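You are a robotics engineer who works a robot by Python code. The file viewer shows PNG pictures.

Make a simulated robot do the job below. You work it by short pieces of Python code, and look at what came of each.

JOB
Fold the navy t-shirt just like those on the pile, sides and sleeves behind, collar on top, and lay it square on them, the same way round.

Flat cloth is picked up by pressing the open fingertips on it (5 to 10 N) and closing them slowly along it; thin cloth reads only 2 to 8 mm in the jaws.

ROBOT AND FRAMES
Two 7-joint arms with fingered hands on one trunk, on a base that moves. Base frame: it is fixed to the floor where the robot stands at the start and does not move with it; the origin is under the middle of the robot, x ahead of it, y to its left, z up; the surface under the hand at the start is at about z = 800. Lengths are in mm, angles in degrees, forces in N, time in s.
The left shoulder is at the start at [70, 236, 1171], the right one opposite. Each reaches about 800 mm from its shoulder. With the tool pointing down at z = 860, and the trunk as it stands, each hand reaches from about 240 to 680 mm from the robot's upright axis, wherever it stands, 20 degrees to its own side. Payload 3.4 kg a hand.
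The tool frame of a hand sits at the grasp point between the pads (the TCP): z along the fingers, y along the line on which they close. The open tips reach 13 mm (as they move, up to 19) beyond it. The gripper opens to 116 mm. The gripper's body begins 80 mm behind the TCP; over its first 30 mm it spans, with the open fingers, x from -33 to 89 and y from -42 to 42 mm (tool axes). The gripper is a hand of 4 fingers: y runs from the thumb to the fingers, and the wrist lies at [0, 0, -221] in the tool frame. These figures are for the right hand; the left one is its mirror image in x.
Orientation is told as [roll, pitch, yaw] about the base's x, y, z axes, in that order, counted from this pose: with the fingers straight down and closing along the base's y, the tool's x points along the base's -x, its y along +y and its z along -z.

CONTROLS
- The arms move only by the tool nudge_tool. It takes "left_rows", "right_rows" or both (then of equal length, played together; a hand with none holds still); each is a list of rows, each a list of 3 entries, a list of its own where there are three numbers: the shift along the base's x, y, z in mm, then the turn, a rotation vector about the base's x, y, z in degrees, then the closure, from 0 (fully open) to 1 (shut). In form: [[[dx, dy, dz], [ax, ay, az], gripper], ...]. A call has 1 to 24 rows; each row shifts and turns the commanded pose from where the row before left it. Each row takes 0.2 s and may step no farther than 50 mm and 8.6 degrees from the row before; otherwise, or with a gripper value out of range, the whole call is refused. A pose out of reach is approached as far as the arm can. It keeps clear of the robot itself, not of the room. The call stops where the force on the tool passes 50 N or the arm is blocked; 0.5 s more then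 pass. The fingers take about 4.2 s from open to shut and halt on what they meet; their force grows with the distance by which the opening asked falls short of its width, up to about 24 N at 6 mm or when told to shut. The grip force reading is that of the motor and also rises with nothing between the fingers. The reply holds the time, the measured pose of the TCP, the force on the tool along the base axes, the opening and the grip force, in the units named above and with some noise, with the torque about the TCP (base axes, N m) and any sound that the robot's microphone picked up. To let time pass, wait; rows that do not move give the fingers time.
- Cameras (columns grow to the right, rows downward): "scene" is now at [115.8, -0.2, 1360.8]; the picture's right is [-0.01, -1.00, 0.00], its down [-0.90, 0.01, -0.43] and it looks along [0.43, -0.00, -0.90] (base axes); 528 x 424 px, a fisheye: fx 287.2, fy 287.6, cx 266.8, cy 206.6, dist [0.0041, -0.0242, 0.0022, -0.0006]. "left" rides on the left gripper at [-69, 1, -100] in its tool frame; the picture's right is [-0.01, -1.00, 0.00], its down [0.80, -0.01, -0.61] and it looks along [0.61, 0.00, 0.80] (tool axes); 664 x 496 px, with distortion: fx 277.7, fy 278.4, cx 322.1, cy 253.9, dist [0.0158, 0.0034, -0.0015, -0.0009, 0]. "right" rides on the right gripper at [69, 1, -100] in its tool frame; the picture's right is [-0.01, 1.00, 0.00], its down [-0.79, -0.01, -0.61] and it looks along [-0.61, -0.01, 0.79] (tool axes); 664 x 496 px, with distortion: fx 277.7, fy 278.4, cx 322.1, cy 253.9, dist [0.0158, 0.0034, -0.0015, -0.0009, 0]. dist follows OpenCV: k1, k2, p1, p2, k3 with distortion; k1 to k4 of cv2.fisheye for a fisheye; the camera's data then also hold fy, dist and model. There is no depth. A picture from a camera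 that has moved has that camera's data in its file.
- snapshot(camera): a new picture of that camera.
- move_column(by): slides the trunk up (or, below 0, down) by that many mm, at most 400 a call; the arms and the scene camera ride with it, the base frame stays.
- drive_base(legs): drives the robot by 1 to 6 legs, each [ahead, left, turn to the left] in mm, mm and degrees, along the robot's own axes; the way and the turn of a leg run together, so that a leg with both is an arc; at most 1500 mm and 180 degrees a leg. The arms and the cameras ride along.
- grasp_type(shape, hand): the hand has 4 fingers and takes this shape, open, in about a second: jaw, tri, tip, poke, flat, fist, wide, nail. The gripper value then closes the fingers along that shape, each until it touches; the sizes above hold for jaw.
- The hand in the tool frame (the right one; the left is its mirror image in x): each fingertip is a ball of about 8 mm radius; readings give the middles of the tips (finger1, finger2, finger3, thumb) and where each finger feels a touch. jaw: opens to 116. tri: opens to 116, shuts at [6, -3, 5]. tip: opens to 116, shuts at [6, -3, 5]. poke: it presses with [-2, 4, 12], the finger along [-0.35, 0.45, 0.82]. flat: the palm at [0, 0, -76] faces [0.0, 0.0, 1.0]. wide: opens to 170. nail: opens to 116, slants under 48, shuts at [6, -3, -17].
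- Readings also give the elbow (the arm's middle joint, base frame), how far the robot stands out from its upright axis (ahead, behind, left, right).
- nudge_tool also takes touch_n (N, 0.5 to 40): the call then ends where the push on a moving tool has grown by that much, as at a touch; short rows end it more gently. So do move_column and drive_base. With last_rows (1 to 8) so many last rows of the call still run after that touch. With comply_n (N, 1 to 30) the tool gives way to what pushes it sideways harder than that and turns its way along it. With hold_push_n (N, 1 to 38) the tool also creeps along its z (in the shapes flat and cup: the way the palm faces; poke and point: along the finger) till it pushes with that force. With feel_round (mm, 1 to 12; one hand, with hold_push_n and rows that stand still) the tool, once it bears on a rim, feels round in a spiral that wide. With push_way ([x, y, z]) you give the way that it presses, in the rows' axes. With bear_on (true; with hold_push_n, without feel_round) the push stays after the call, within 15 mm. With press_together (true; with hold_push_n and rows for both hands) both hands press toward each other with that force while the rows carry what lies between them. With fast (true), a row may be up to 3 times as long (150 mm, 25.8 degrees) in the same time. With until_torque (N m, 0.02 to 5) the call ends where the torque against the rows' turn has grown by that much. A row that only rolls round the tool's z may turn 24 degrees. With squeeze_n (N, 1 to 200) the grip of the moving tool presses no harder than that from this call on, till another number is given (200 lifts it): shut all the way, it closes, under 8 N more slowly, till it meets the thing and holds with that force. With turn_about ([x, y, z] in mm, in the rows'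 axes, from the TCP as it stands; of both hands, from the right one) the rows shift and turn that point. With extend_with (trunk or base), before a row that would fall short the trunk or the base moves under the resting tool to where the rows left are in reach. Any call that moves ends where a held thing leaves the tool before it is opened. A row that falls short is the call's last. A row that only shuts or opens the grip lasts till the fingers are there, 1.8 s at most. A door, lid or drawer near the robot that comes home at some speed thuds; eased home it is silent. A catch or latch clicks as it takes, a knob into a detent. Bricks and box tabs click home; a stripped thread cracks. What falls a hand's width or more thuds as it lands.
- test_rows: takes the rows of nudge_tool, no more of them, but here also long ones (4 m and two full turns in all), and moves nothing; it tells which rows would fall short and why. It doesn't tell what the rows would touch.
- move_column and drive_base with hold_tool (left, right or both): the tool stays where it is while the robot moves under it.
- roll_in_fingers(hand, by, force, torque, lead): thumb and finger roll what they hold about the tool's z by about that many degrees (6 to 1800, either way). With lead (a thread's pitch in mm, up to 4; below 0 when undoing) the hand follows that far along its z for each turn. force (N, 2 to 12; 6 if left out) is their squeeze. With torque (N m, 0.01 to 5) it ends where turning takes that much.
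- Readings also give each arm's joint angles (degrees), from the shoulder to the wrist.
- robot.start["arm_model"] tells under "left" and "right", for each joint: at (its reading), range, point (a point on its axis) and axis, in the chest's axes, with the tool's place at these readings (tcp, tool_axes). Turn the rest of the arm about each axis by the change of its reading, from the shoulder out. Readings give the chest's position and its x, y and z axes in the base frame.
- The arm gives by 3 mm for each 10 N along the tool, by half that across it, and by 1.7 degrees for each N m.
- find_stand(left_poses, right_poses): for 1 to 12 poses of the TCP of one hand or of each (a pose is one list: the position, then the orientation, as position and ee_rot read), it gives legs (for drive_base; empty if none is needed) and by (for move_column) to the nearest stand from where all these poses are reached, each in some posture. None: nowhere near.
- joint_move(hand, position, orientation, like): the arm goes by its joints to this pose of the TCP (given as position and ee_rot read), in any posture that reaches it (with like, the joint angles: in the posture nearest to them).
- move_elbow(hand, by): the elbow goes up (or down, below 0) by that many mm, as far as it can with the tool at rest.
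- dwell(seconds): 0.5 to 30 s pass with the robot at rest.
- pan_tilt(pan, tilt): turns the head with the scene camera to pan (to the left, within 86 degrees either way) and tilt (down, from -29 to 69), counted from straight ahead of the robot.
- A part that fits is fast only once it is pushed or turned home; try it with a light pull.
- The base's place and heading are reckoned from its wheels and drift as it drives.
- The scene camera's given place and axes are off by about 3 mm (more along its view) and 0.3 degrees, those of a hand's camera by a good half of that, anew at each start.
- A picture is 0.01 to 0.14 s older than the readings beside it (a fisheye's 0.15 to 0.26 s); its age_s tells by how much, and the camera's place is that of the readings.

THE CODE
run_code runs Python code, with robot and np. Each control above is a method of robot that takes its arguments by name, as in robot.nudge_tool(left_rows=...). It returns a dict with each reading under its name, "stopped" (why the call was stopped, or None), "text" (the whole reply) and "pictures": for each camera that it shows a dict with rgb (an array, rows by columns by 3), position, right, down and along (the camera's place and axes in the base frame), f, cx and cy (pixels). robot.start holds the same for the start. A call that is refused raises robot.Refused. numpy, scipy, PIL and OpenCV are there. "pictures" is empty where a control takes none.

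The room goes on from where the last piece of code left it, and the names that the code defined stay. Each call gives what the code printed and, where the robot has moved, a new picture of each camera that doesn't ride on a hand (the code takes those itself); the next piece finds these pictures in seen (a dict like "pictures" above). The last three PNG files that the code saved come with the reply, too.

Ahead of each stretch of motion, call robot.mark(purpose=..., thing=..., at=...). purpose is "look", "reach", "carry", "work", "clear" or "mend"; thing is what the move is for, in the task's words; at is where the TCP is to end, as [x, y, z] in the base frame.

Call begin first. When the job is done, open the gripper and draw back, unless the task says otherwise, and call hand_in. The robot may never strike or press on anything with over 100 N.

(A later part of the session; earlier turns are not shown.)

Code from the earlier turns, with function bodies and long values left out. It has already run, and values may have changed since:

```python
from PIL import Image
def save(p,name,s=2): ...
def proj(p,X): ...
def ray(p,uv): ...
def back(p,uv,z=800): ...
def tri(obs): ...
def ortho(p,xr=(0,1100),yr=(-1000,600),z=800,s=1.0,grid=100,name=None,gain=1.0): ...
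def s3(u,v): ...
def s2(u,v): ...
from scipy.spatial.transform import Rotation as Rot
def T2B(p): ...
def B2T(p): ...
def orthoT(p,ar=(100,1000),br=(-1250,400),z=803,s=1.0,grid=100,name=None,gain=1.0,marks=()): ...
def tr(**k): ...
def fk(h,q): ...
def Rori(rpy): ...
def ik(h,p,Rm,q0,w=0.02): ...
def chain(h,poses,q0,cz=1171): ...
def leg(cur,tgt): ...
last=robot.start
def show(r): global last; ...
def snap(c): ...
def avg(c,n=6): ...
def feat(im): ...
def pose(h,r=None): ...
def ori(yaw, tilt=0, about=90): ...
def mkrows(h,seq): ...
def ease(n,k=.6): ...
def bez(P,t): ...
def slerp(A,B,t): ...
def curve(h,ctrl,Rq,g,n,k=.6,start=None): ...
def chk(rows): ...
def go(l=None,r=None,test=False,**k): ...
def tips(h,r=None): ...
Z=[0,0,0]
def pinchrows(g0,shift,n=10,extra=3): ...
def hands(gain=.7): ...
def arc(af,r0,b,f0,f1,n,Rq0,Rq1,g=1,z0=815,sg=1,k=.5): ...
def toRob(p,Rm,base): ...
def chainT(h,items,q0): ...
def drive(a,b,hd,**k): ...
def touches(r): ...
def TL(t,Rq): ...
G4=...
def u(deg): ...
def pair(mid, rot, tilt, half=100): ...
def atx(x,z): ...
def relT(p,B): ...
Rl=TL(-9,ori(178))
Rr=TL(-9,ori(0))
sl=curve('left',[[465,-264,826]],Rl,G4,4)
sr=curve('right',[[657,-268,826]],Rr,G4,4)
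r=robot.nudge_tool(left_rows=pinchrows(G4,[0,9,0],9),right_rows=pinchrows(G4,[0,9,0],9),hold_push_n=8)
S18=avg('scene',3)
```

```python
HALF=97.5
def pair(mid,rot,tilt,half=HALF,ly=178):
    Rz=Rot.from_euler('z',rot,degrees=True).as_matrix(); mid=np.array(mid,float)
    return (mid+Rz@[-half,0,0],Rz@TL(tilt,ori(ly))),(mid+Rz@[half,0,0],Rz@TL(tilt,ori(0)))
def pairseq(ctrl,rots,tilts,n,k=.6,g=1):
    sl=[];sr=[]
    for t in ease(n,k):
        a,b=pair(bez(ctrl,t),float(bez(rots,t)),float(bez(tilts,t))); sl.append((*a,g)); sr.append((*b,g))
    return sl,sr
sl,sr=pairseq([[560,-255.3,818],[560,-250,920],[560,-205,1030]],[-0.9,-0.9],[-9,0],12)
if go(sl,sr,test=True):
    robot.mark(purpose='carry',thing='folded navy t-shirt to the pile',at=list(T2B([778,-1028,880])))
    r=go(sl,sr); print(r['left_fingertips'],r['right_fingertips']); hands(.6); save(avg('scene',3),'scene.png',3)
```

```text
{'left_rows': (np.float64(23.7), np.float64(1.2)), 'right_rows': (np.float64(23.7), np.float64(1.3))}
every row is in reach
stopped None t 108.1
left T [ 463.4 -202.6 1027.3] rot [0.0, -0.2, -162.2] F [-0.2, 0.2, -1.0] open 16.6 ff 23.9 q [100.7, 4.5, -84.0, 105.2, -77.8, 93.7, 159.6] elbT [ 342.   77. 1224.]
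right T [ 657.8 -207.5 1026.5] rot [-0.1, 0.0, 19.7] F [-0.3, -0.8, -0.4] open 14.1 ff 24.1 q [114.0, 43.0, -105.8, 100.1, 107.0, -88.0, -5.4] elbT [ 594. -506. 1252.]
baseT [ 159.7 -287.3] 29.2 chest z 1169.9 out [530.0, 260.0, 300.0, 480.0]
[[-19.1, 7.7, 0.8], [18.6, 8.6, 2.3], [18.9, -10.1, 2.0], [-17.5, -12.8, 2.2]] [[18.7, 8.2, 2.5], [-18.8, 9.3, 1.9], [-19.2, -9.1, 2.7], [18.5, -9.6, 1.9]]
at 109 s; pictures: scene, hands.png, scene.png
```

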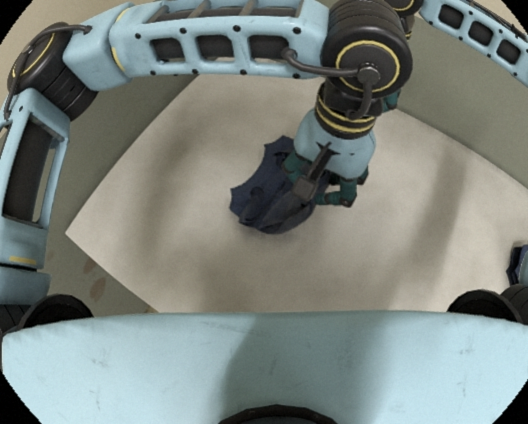

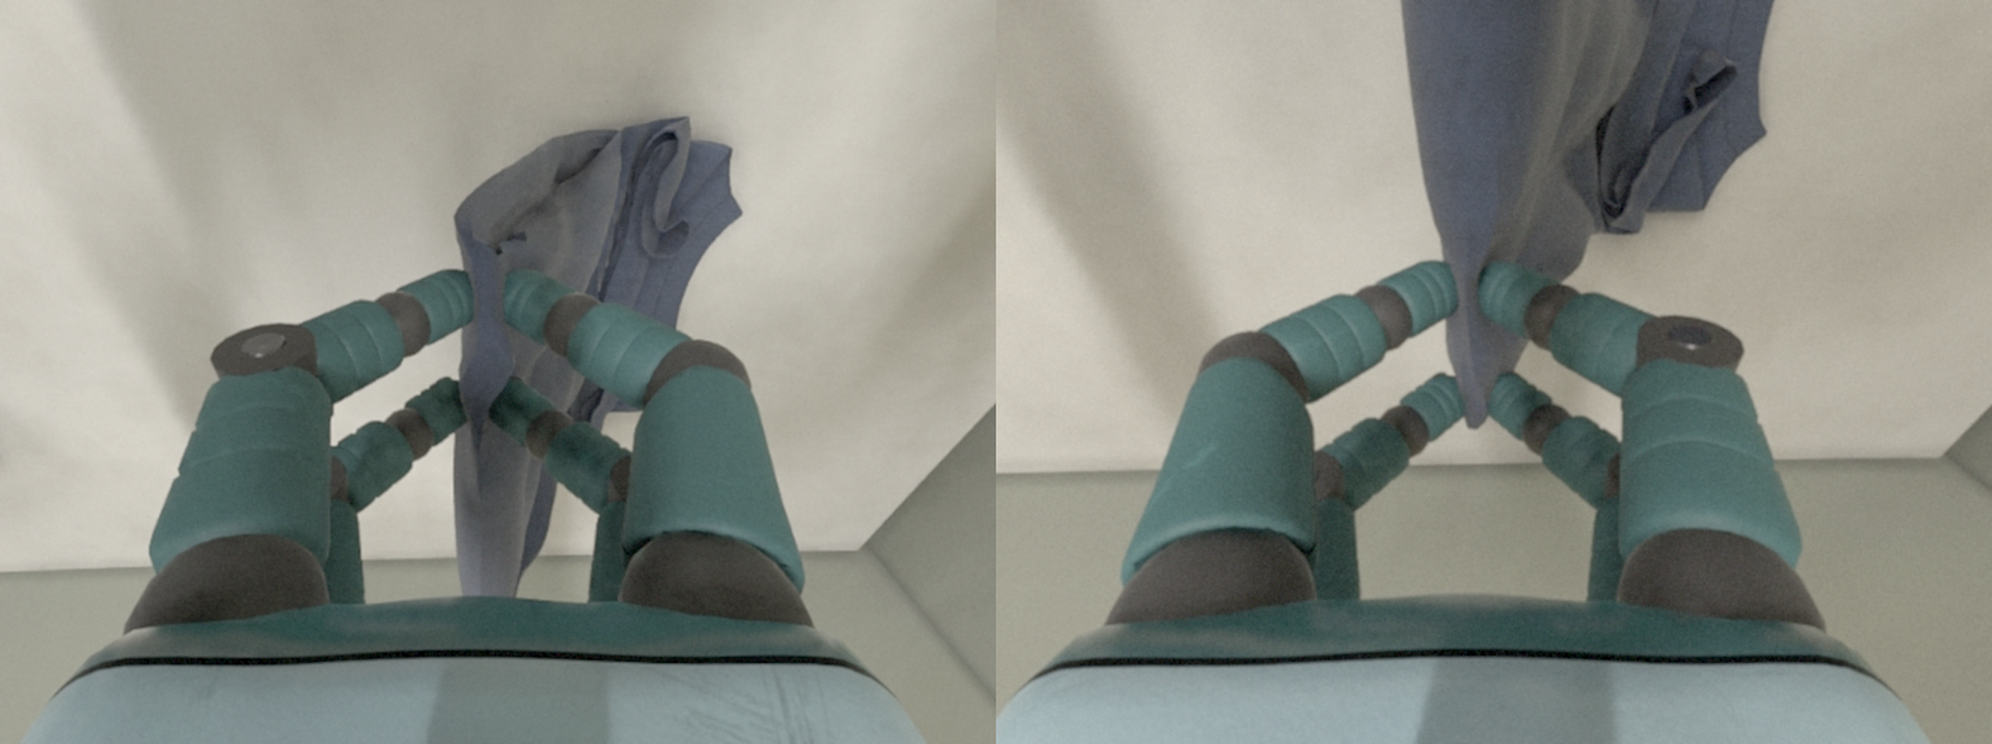

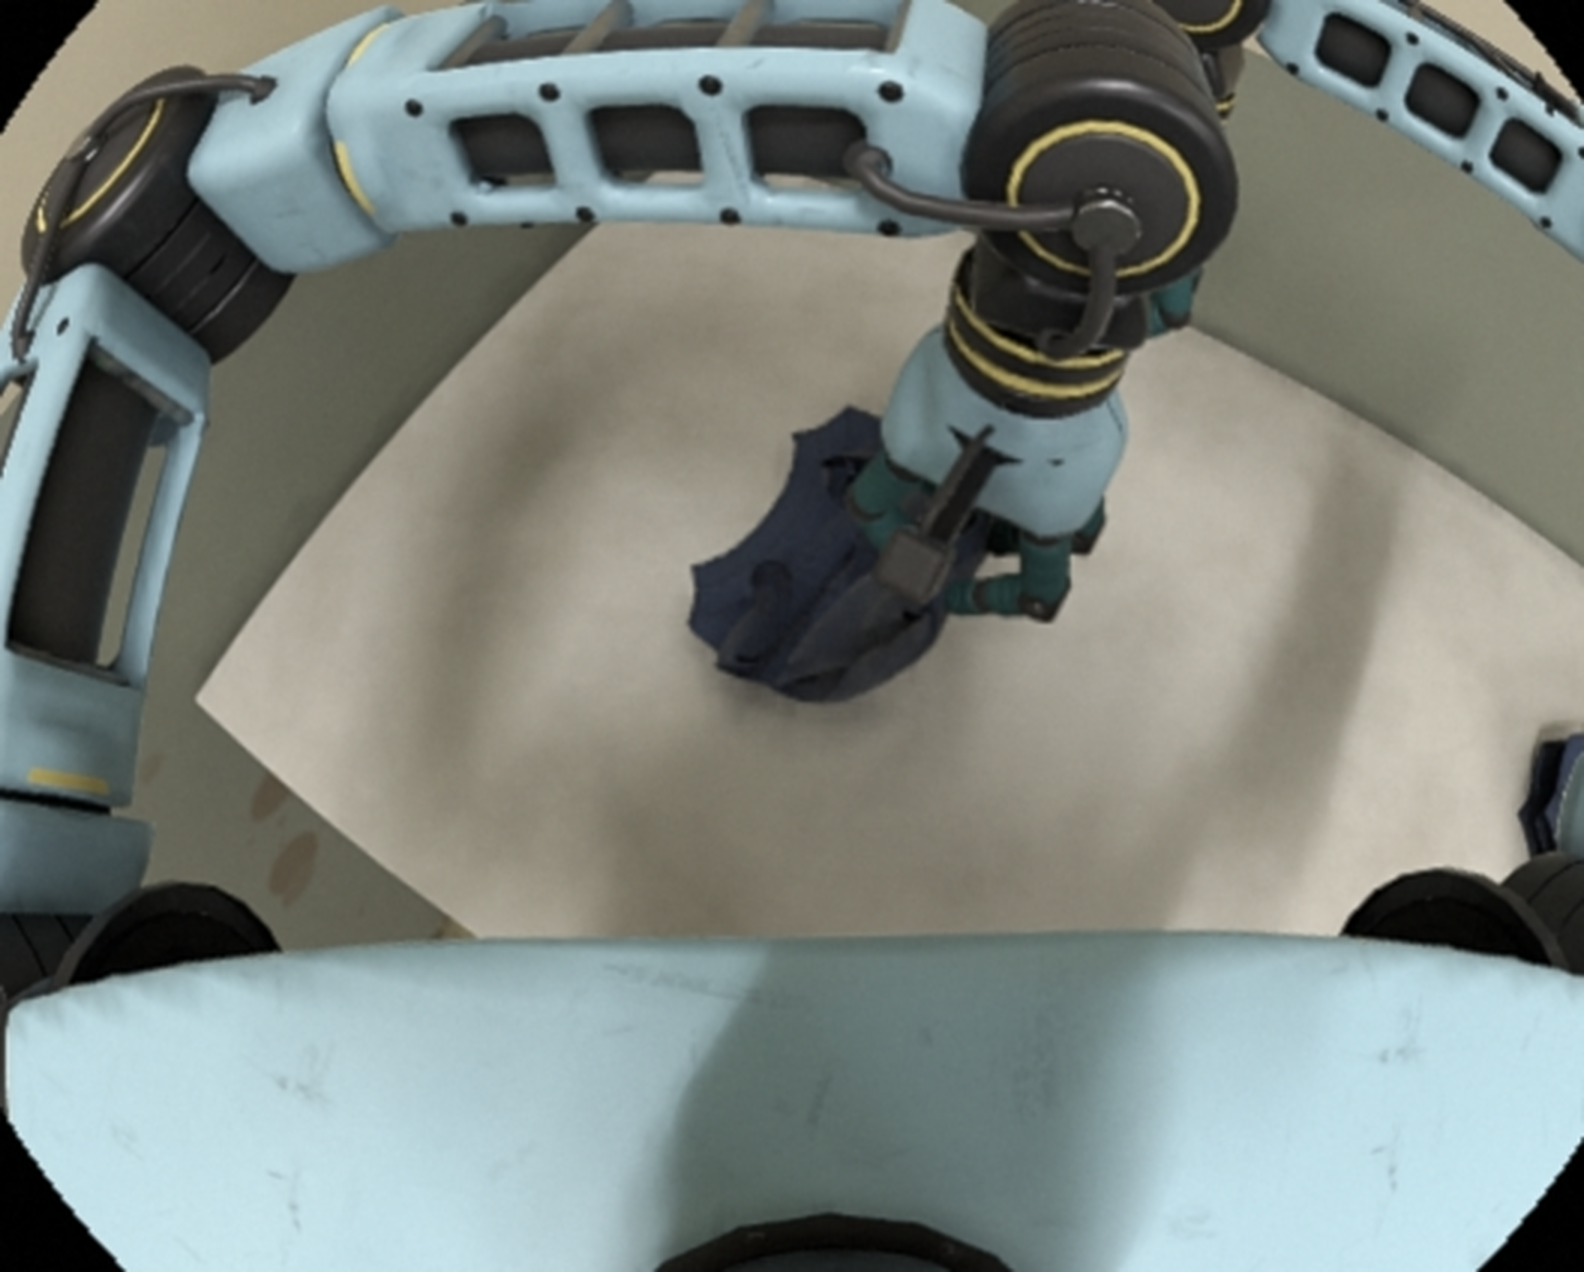

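```python
Bn=(159.7,-287.3,29.2)
m1=[552,-140,1182]; m2=relT([342,226,1185],Bn); print(m2)
sl1,sr1=pairseq([[560.6,-205,1028],[560,-175,1110],m1],[-.9,-.9,-3],[0,0],9,k=.4)
sl2,sr2=pairseq([m1,[515,-30,1187],m2],[-3,-91],[0,0,8],24,k=.7)
ok=go(sl1+sl2[1::2],sr1+sr2[1::2],test=True)
P2=(168,-805,-36); P0=(54,-549,-36)
plan=[(m1,-3,0,Bn),(bez([m1,[515,-30,1187],m2],.5),-47,2,Bn),(m2,-91,8,Bn),(atx(-130,1095),-156,10,P0),(atx(150,1095),-156,10,P2),(atx(260,980),-156,8,P2),(atx(345,880),-156,3,P2)]
chainT('left',[(*pair(m,ro,ti)[0],B,1170) for m,ro,ti,B in plan],last['left_joint angles'])
chainT('right',[(*pair(m,ro,ti)[1],B,1170) for m,ro,ti,B in plan],last['right_joint angles']);
if ok:
    r=go(sl1,sr1)
    if r['stopped'] is None and go(sl2,sr2,test=True): r=go(sl2,sr2)
    hands(.6); save(avg('scene',3),'scene.png',3)
```

```text
[ 347.98306746   76.82839289 1185.        ]
{'left_rows': (np.float64(38.0), np.float64(9.9)), 'right_rows': (np.float64(43.3), np.float64(9.9))}
every row is in reach
l [ 455 -135 1182] (159.7, -287.3, 29.2) 1170 [112  13 -69  96 -64 111 148] err 0.0 d 429 elb [ 307  103 1283]
l [ 416   41 1185] (159.7, -287.3, 29.2) 1170 [118  44 -80 103 -60 113  79] err 0.0 d 405 elb [ 188  193 1277]
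l [ 350  174 1185] (159.7, -287.3, 29.2) 1170 [ 149   56 -122   98  -57  113    5] err 0.0 d 423 elb [  91  189 1311]
l [ 582 -594 1095] (54, -549, -36) 1170 [ 134   46 -125   92  -60   99    5] err 0.0 d 441 elb [ 484 -346 1303]
l [ 696 -849 1095] (168, -805, -36) 1170 [ 134   46 -125   93  -60   99    5] err 0.0 d 441 elb [ 598 -602 1303]
l [ 741 -950  980] (168, -805, -36) 1170 [ 113   28 -124   69  -62   85    0] err 0.0 d 507 elb [ 620 -710 1254]
l [  775 -1028   880] (168, -805, -36) 1170 [  92    8 -122   32  -62   78  -12] err 0.0 d 570 elb [ 594 -806 1165]
r [ 649 -145 1182] (159.7, -287.3, 29.2) 1170 [ 123   24  -98   72  118 -105   -8] err 0.0 d 501 elb [ 569 -425 1312]
r [ 549 -102 1185] (159.7, -287.3, 29.2) 1170 [ 131   15 -102   78  131  -99   48] err 0.0 d 485 elb [ 538 -395 1346]
r [ 346  -21 1185] (159.7, -287.3, 29.2) 1170 [ 142   -9 -100   73  152  -88  107] err 0.0 d 499 elb [ 447 -317 1378]
r [ 404 -673 1095] (54, -549, -36) 1170 [ 132   -3 -110   81  146  -78  100] err 0.0 d 476 elb [ 164 -870 1346]
r [ 518 -929 1095] (168, -805, -36) 1170 [ 132   -3 -110   81  146  -78  100] err 0.0 d 476 elb [  278 -1126  1346]
r [  563 -1029   980] (168, -805, -36) 1170 [ 118   -1 -122   76  136  -70   88] err 0.0 d 491 elb [  302 -1161  1286]
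r [  597 -1107   880] (168, -805, -36) 1170 [ 104   -3 -130   61  129  -65   79] err 0.0 d 527 elb [  325 -1164  1219]
stopped None t 112.6
left T [ 454.  -135.  1182.1] rot [-0.2, -0.4, -164.3] F [0.2, 0.2, -0.6] open 16.6 ff 24.0 q [125.9, 15.5, -83.5, 96.1, -53.3, 101.1, 142.0] elbT [ 271.   97. 1331.]
right T [ 649.2 -144.6 1181.7] rot [0.1, 0.0, 17.7] F [-0.2, 0.1, -1.1] open 14.1 ff 24.3 q [123.5, 23.6, -97.2, 72.0, 117.4, -105.2, -7.6] elbT [ 567. -426. 1311.]
baseT [ 159.7 -287.3] 29.2 chest z 1169.7 out [550.0, 260.0, 340.0, 390.0]
{'left_rows': (np.float64(19.1), np.float64(5.0)), 'right_rows': (np.float64(21.9), np.float64(5.0))}
every row is in reach
stopped None t 118.7
left T [ 349.7  174.  1184.1] rot [8.3, 1.0, 107.4] F [0.2, -0.2, -1.0] open 16.6 ff 24.6 q [144.3, 57.0, -116.1, 97.2, -57.8, 115.3, 6.3] elbT [  94.  192. 1301.]
right T [ 346.8  -21.4 1184.5] rot [-8.3, 0.0, -70.5] F [-0.4, 0.4, -0.1] open 13.4 ff 24.5 q [135.2, -7.4, -92.2, 73.7, 142.9, -91.5, 113.1] elbT [ 469. -313. 1359.]
baseT [ 159.7 -287.3] 29.2 chest z 1169.8 out [480.0, 260.0, 530.0, 290.0]
at 120 s; pictures: scene, hands.png, scene.png
```

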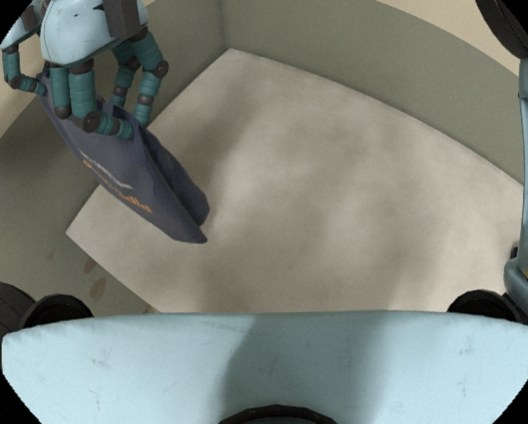

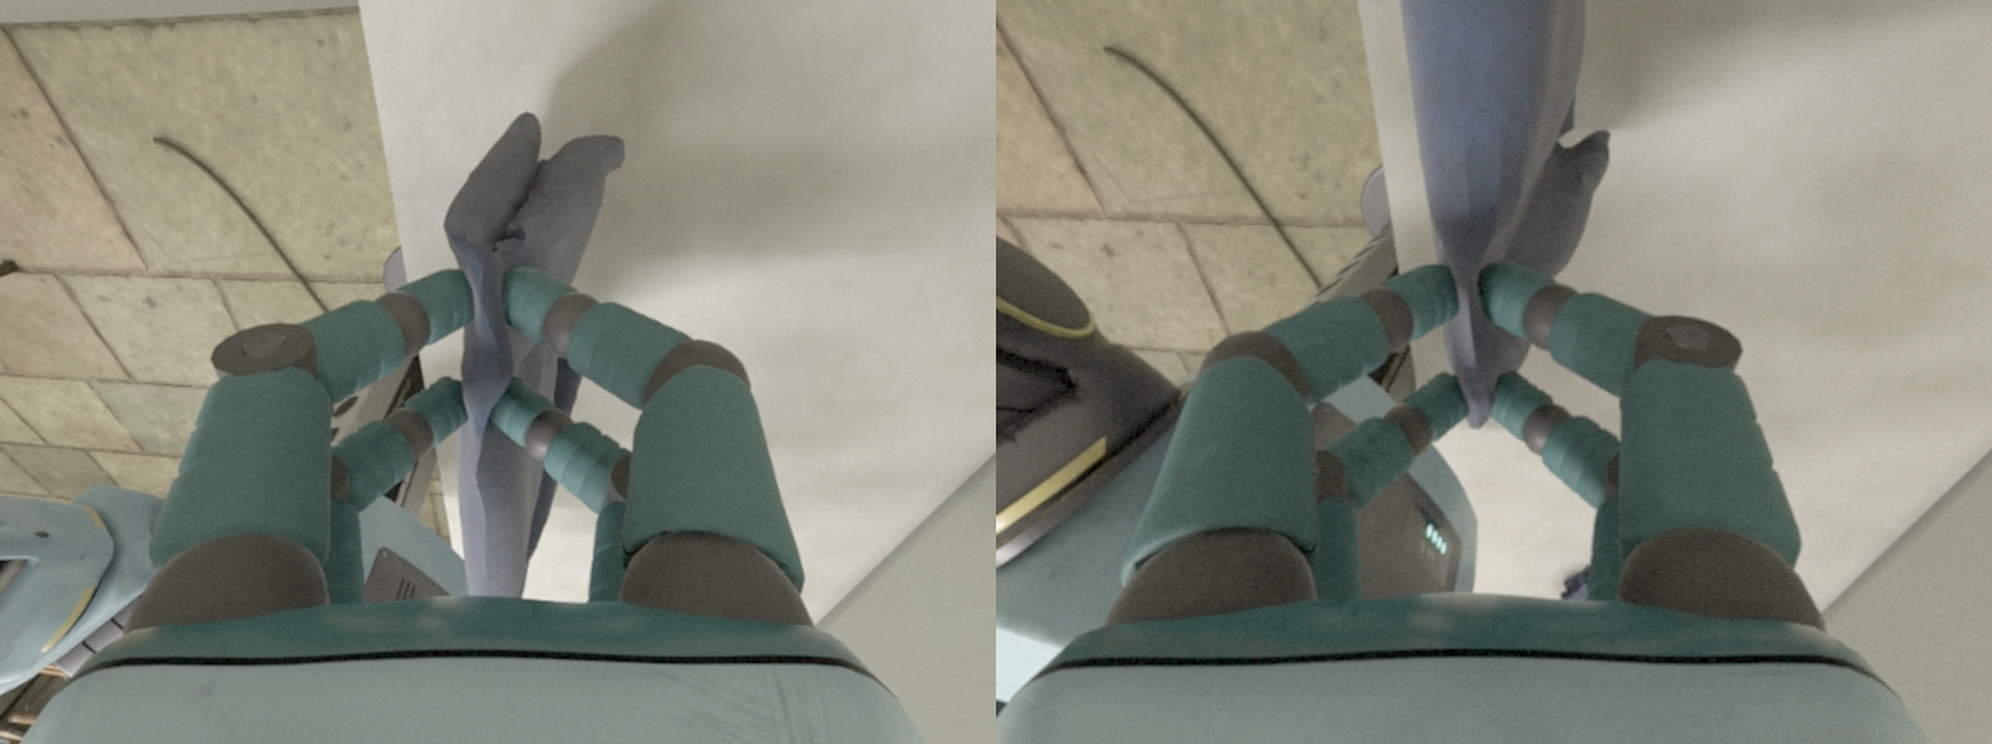

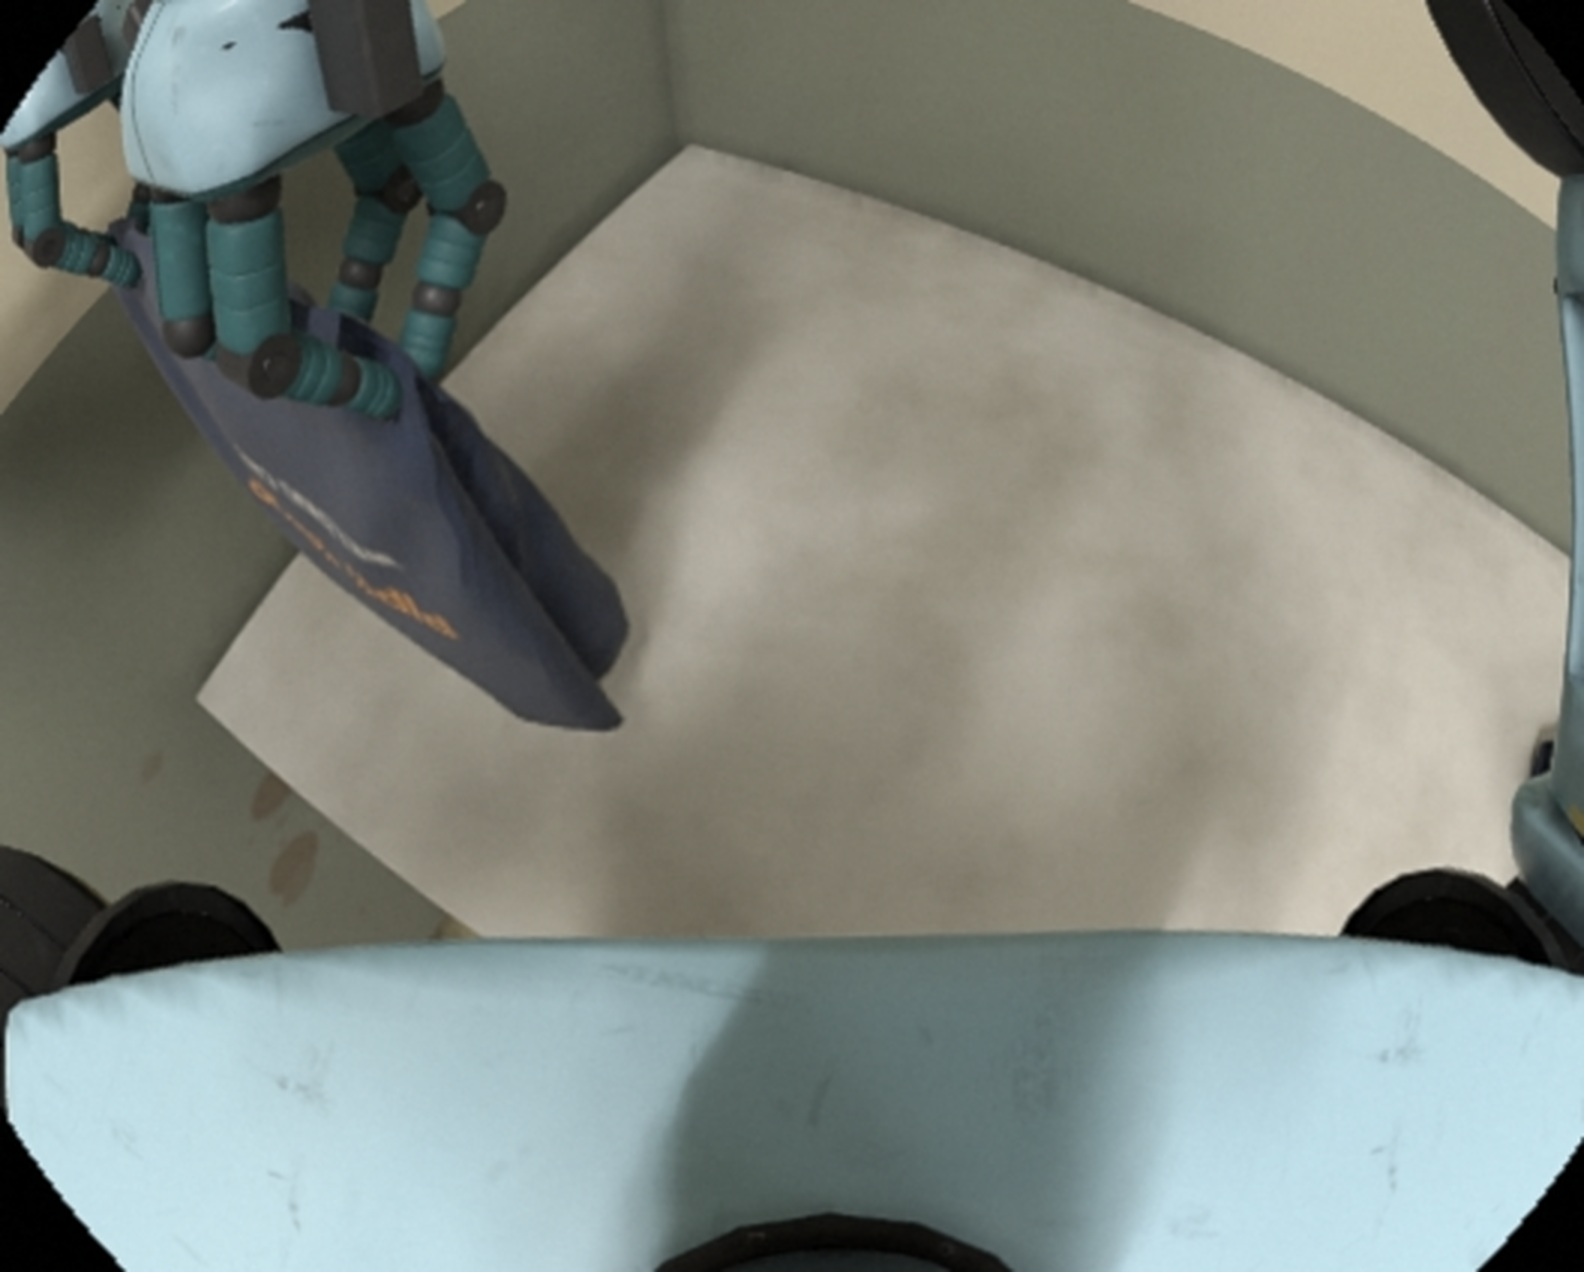

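```python
r=drive(54,-549,-36,touch_n=15)
L19,R19=hands(.6); S19=avg('scene',6); save(S19,'scene.png',3)
orthoT(S19,ar=(300,950),br=(-1250,-450),z=850,s=1.6,grid=50,gain=1.4,name='pile.png',marks=[(612,-721),(478,-780),(698,-747),(445,-851),(822,-1035),(577,-1145)]);
```

```text
stopped None t 130.7
left T [ 553.8 -518.4 1184. ] rot [8.3, 1.0, 43.9] F [-0.5, -0.5, -0.5] open 16.3 ff 24.4 q [144.3, 57.0, -116.1, 97.2, -57.8, 115.3, 6.3] elbT [ 456. -281. 1301.]
right T [ 377.9 -602.8 1184.3] rot [-8.3, 0.0, -134.0] F [-0.1, -0.2, -0.5] open 12.8 ff 23.9 q [135.1, -7.5, -92.2, 73.6, 142.8, -91.5, 113.0] elbT [ 172. -842. 1359.]
baseT [  54.5 -549.2] -34.1 chest z 1169.8 out [480.0, 260.0, 530.0, 290.0]
at 131 s; pictures: scene, hands.png, scene.png, pile.png
```

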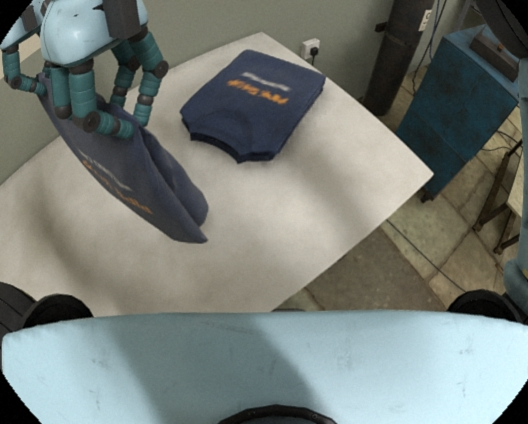

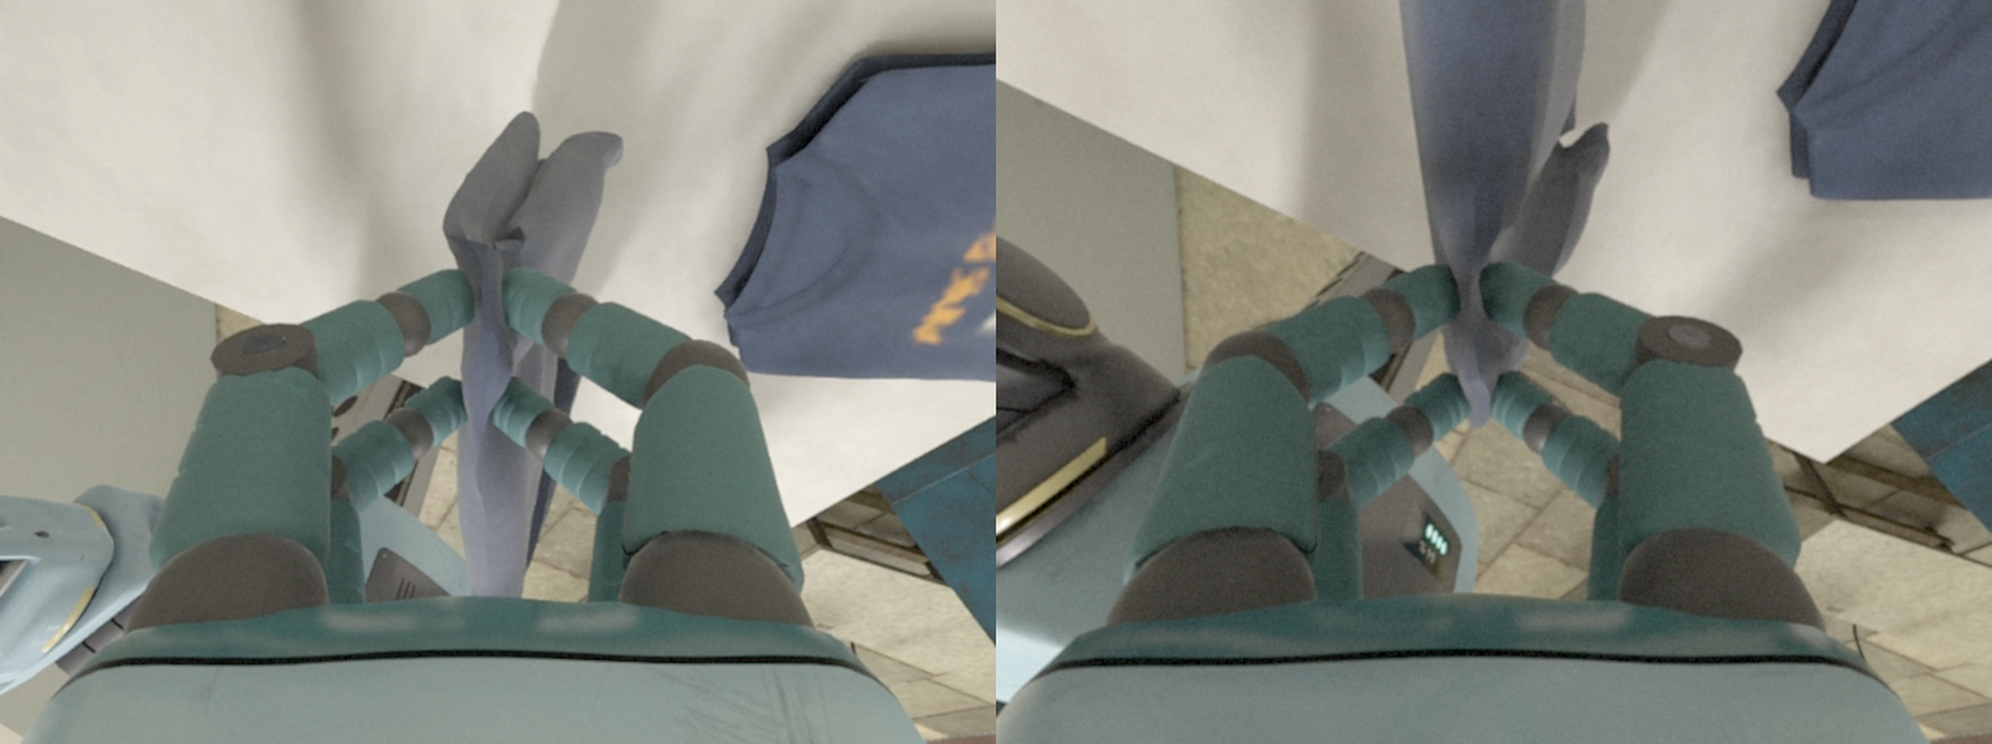

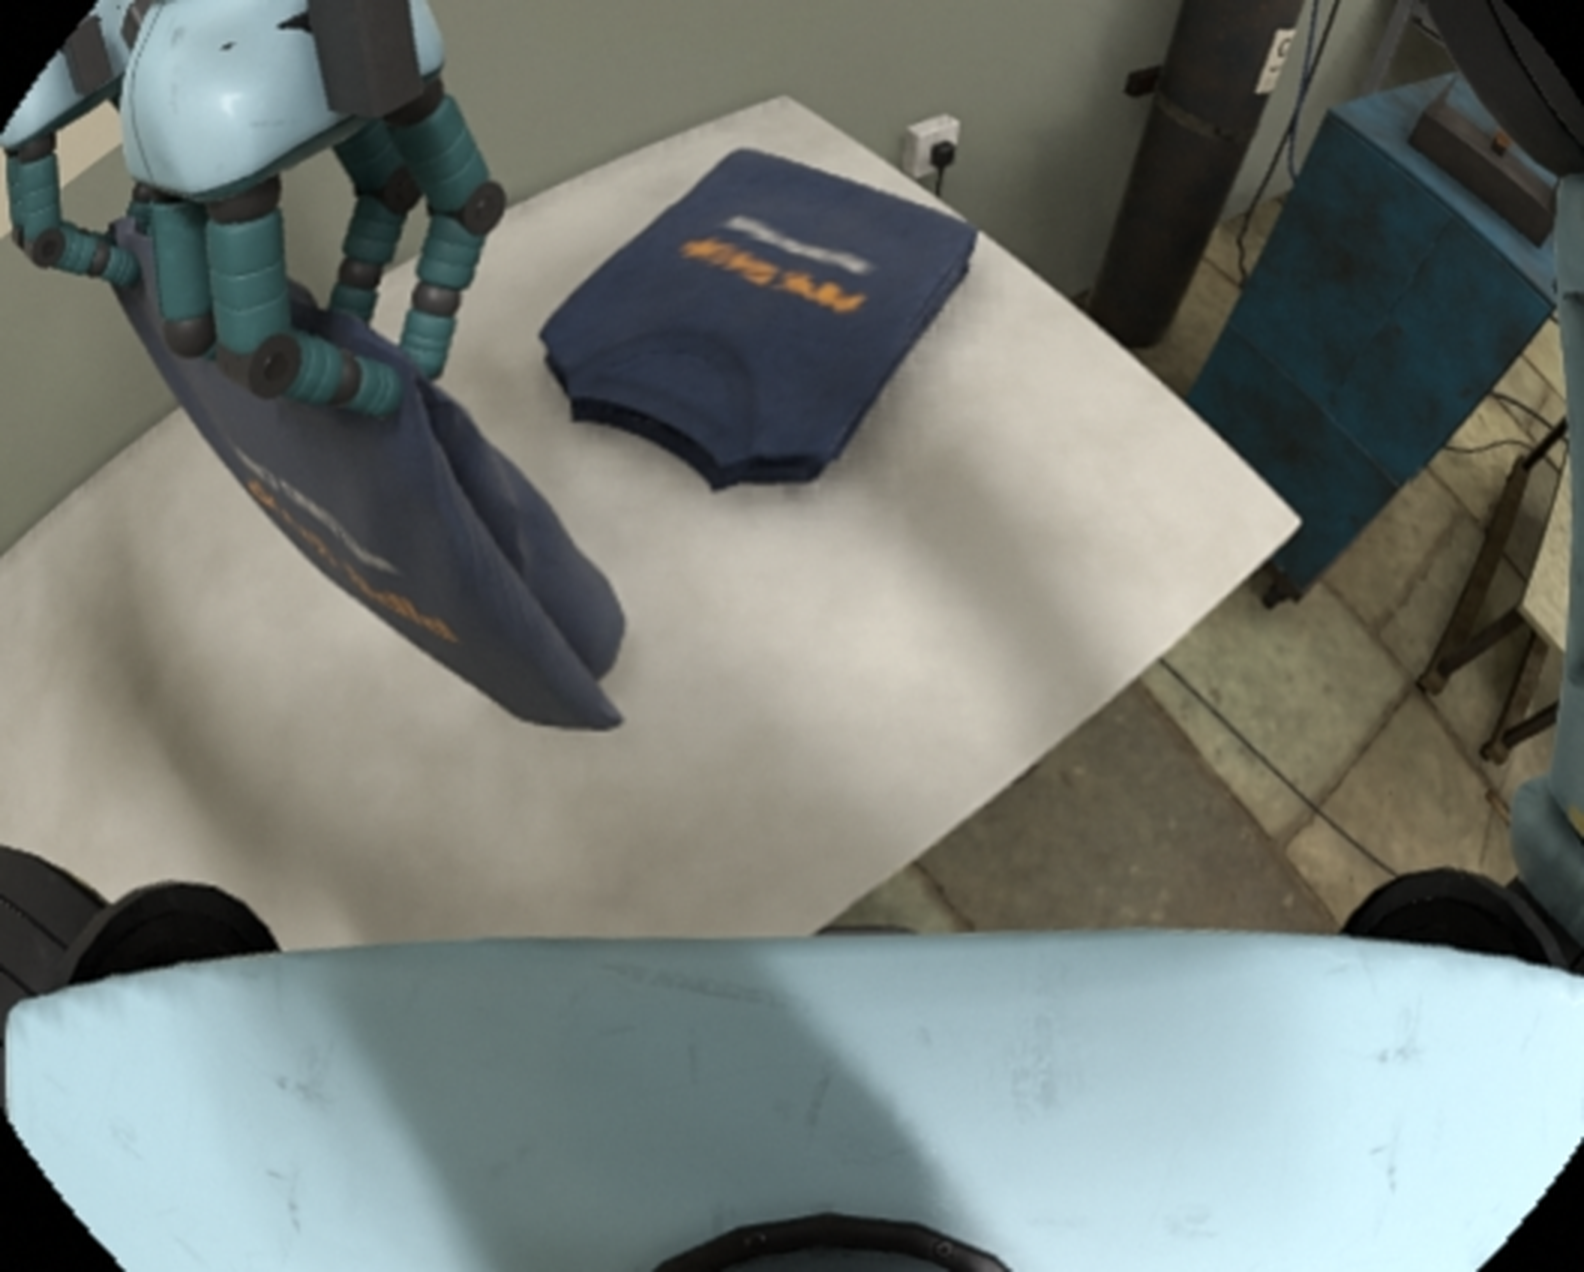

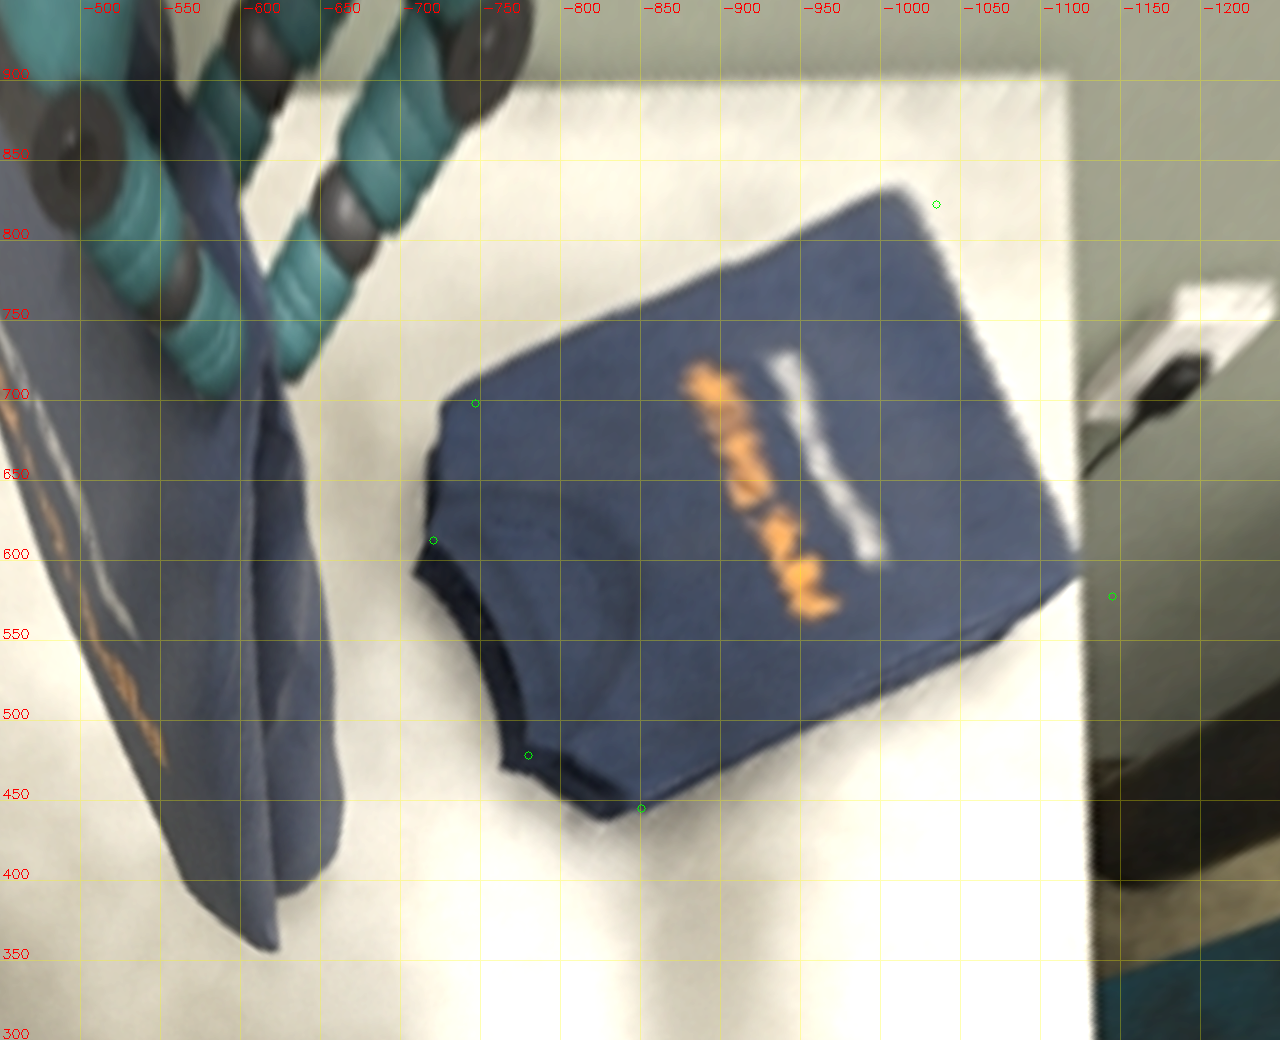

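```python
L19=avg('left',4); R19=avg('right',4)
def s15(u,v): return ((u+.5)/1.5-.5,(v+.5)/1.5-.5)
F={'far sh':[(S19,s3(541,336)),(L19,s15(868,70))],'far col':[(S19,s3(571,398)),(L19,s15(775,166))],
   'near col':[(S19,s3(723,465)),(L19,s15(728,308)),(R19,s15(1793-996,107))],'near sh':[(S19,s3(835,457)),(L19,s15(745,371)),(R19,s15(1813-996,196))]}
for k,v in F.items():
    X,e=tri(v); print(k,np.round(B2T(X),1),e)
print('table',np.round(B2T(back(S19,[s3(812,932),s3(1302,520),s3(785,96)],801))))
print('table R',np.round(B2T(back(R19,[s15(1825-996,461),s15(1370-996,254)],801))))
ims=[orthoT(p,ar=(400,900),br=(-1180,-680),z=848,s=1.6,grid=50,gain=g) for p,g in ((L19,1.5),(S19,1.6))]
Image.fromarray(np.hstack(ims)).save('pile.png')
```

```text
far sh [ 702.5 -725.8  840.5] [array([-0.6,  1. ]), array([3.1, 0.3])]
far col [ 626.9 -719.   834.1] [array([-0.3,  0.5]), array([1.2, 0.2])]
near col [ 499.9 -786.1  826.9] [array([-0.5,  0.7]), array([-0.7, -0.1]), array([2.7, 0.5])]
near sh [ 452.2 -852.7  839.4] [array([-1.8,  0.5]), array([ 0.6, -1.8]), array([0.5, 5.1])]
table [[  185.  -650.   801.]
 [  201. -1186.   801.]
 [  973. -1162.   801.]]
table R [[  210. -1177.   801.]
 [  185.  -479.   801.]]
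at 131 s; pictures: pile.png
```

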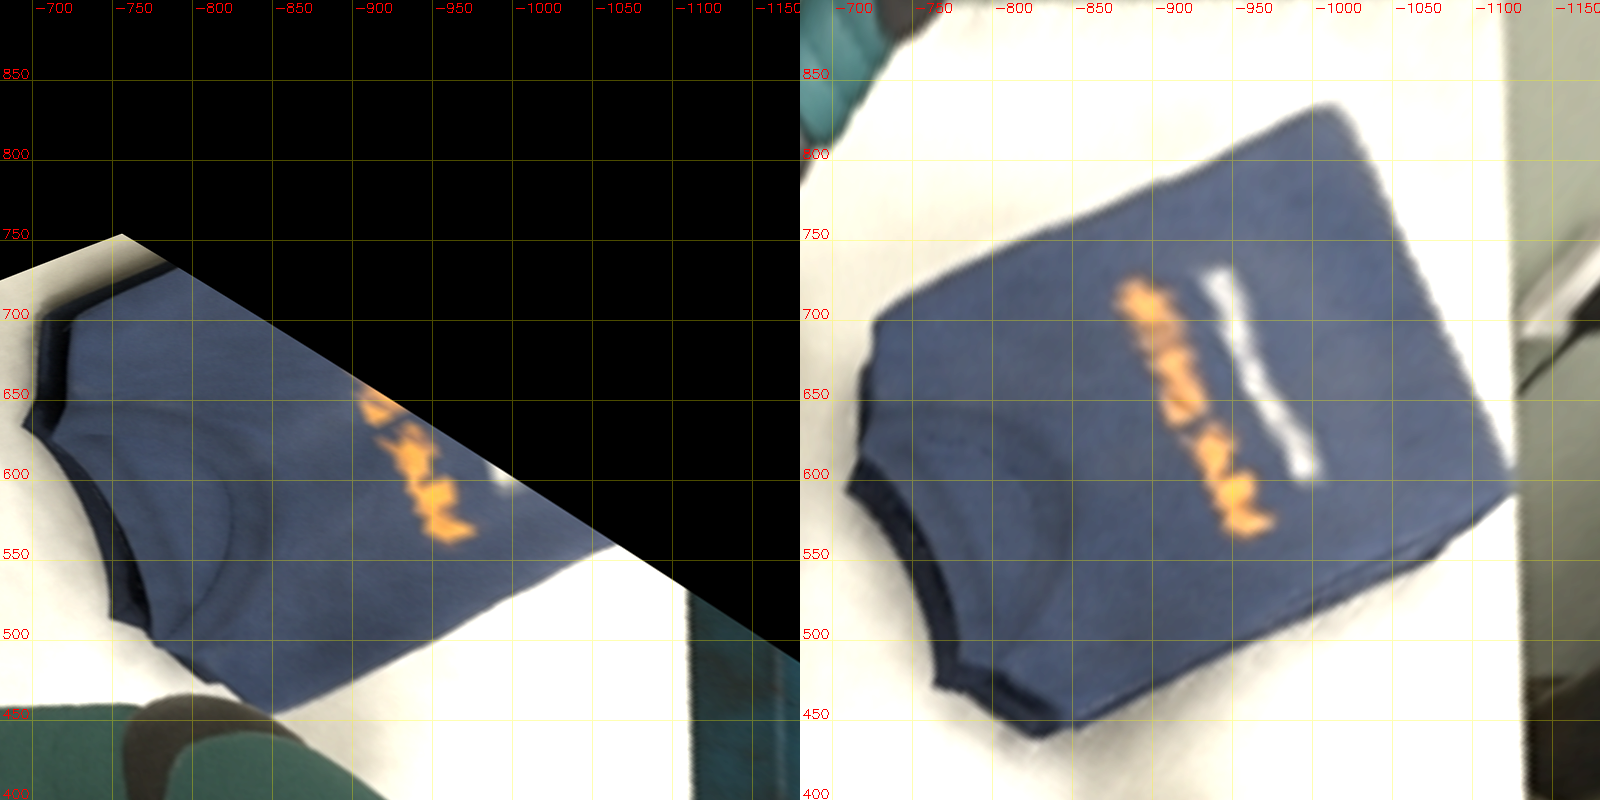

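```python
cdir=u(116); COL=np.array([562.0,-753.2,0.])
pl,_=pose('left'); pr,_=pose('right'); m0=(pl+pr)/2
sl,sr=pairseq([m0,atx(-213,1135),atx(-185,1108),atx(-140,1092)],[-154.4,-154],[8,8],12,k=.5)
if go(sl,sr,test=True):
    robot.mark(purpose='carry',thing='folded navy t-shirt onto the pile',at=list(T2B(pair(atx(325,872),-154,5)[0][0])))
    r=go(sl,sr); hands(.6); save(avg('scene',3),'scene.png',3)
```

```text
{'left_rows': (np.float64(12.3), np.float64(0.9)), 'right_rows': (np.float64(12.4), np.float64(0.4))}
every row is in reach
stopped None t 134.1
left T [ 587.8 -584.2 1091.9] rot [7.9, 0.2, 44.4] F [-0.4, -0.4, -0.4] open 16.3 ff 24.5 q [131.4, 48.9, -119.7, 93.9, -63.0, 99.6, 6.5] elbT [ 482. -330. 1291.]
right T [ 413.2 -669.7 1092.1] rot [-8.1, -0.1, -133.2] F [-0.5, 0.5, 0.1] open 12.8 ff 24.3 q [125.1, -1.2, -101.5, 81.4, 134.3, -82.7, 106.1] elbT [ 185. -888. 1322.]
baseT [  54.6 -549.2] -34.1 chest z 1169.9 out [540.0, 260.0, 500.0, 290.0]
at 135 s; pictures: scene, hands.png, scene.png
```

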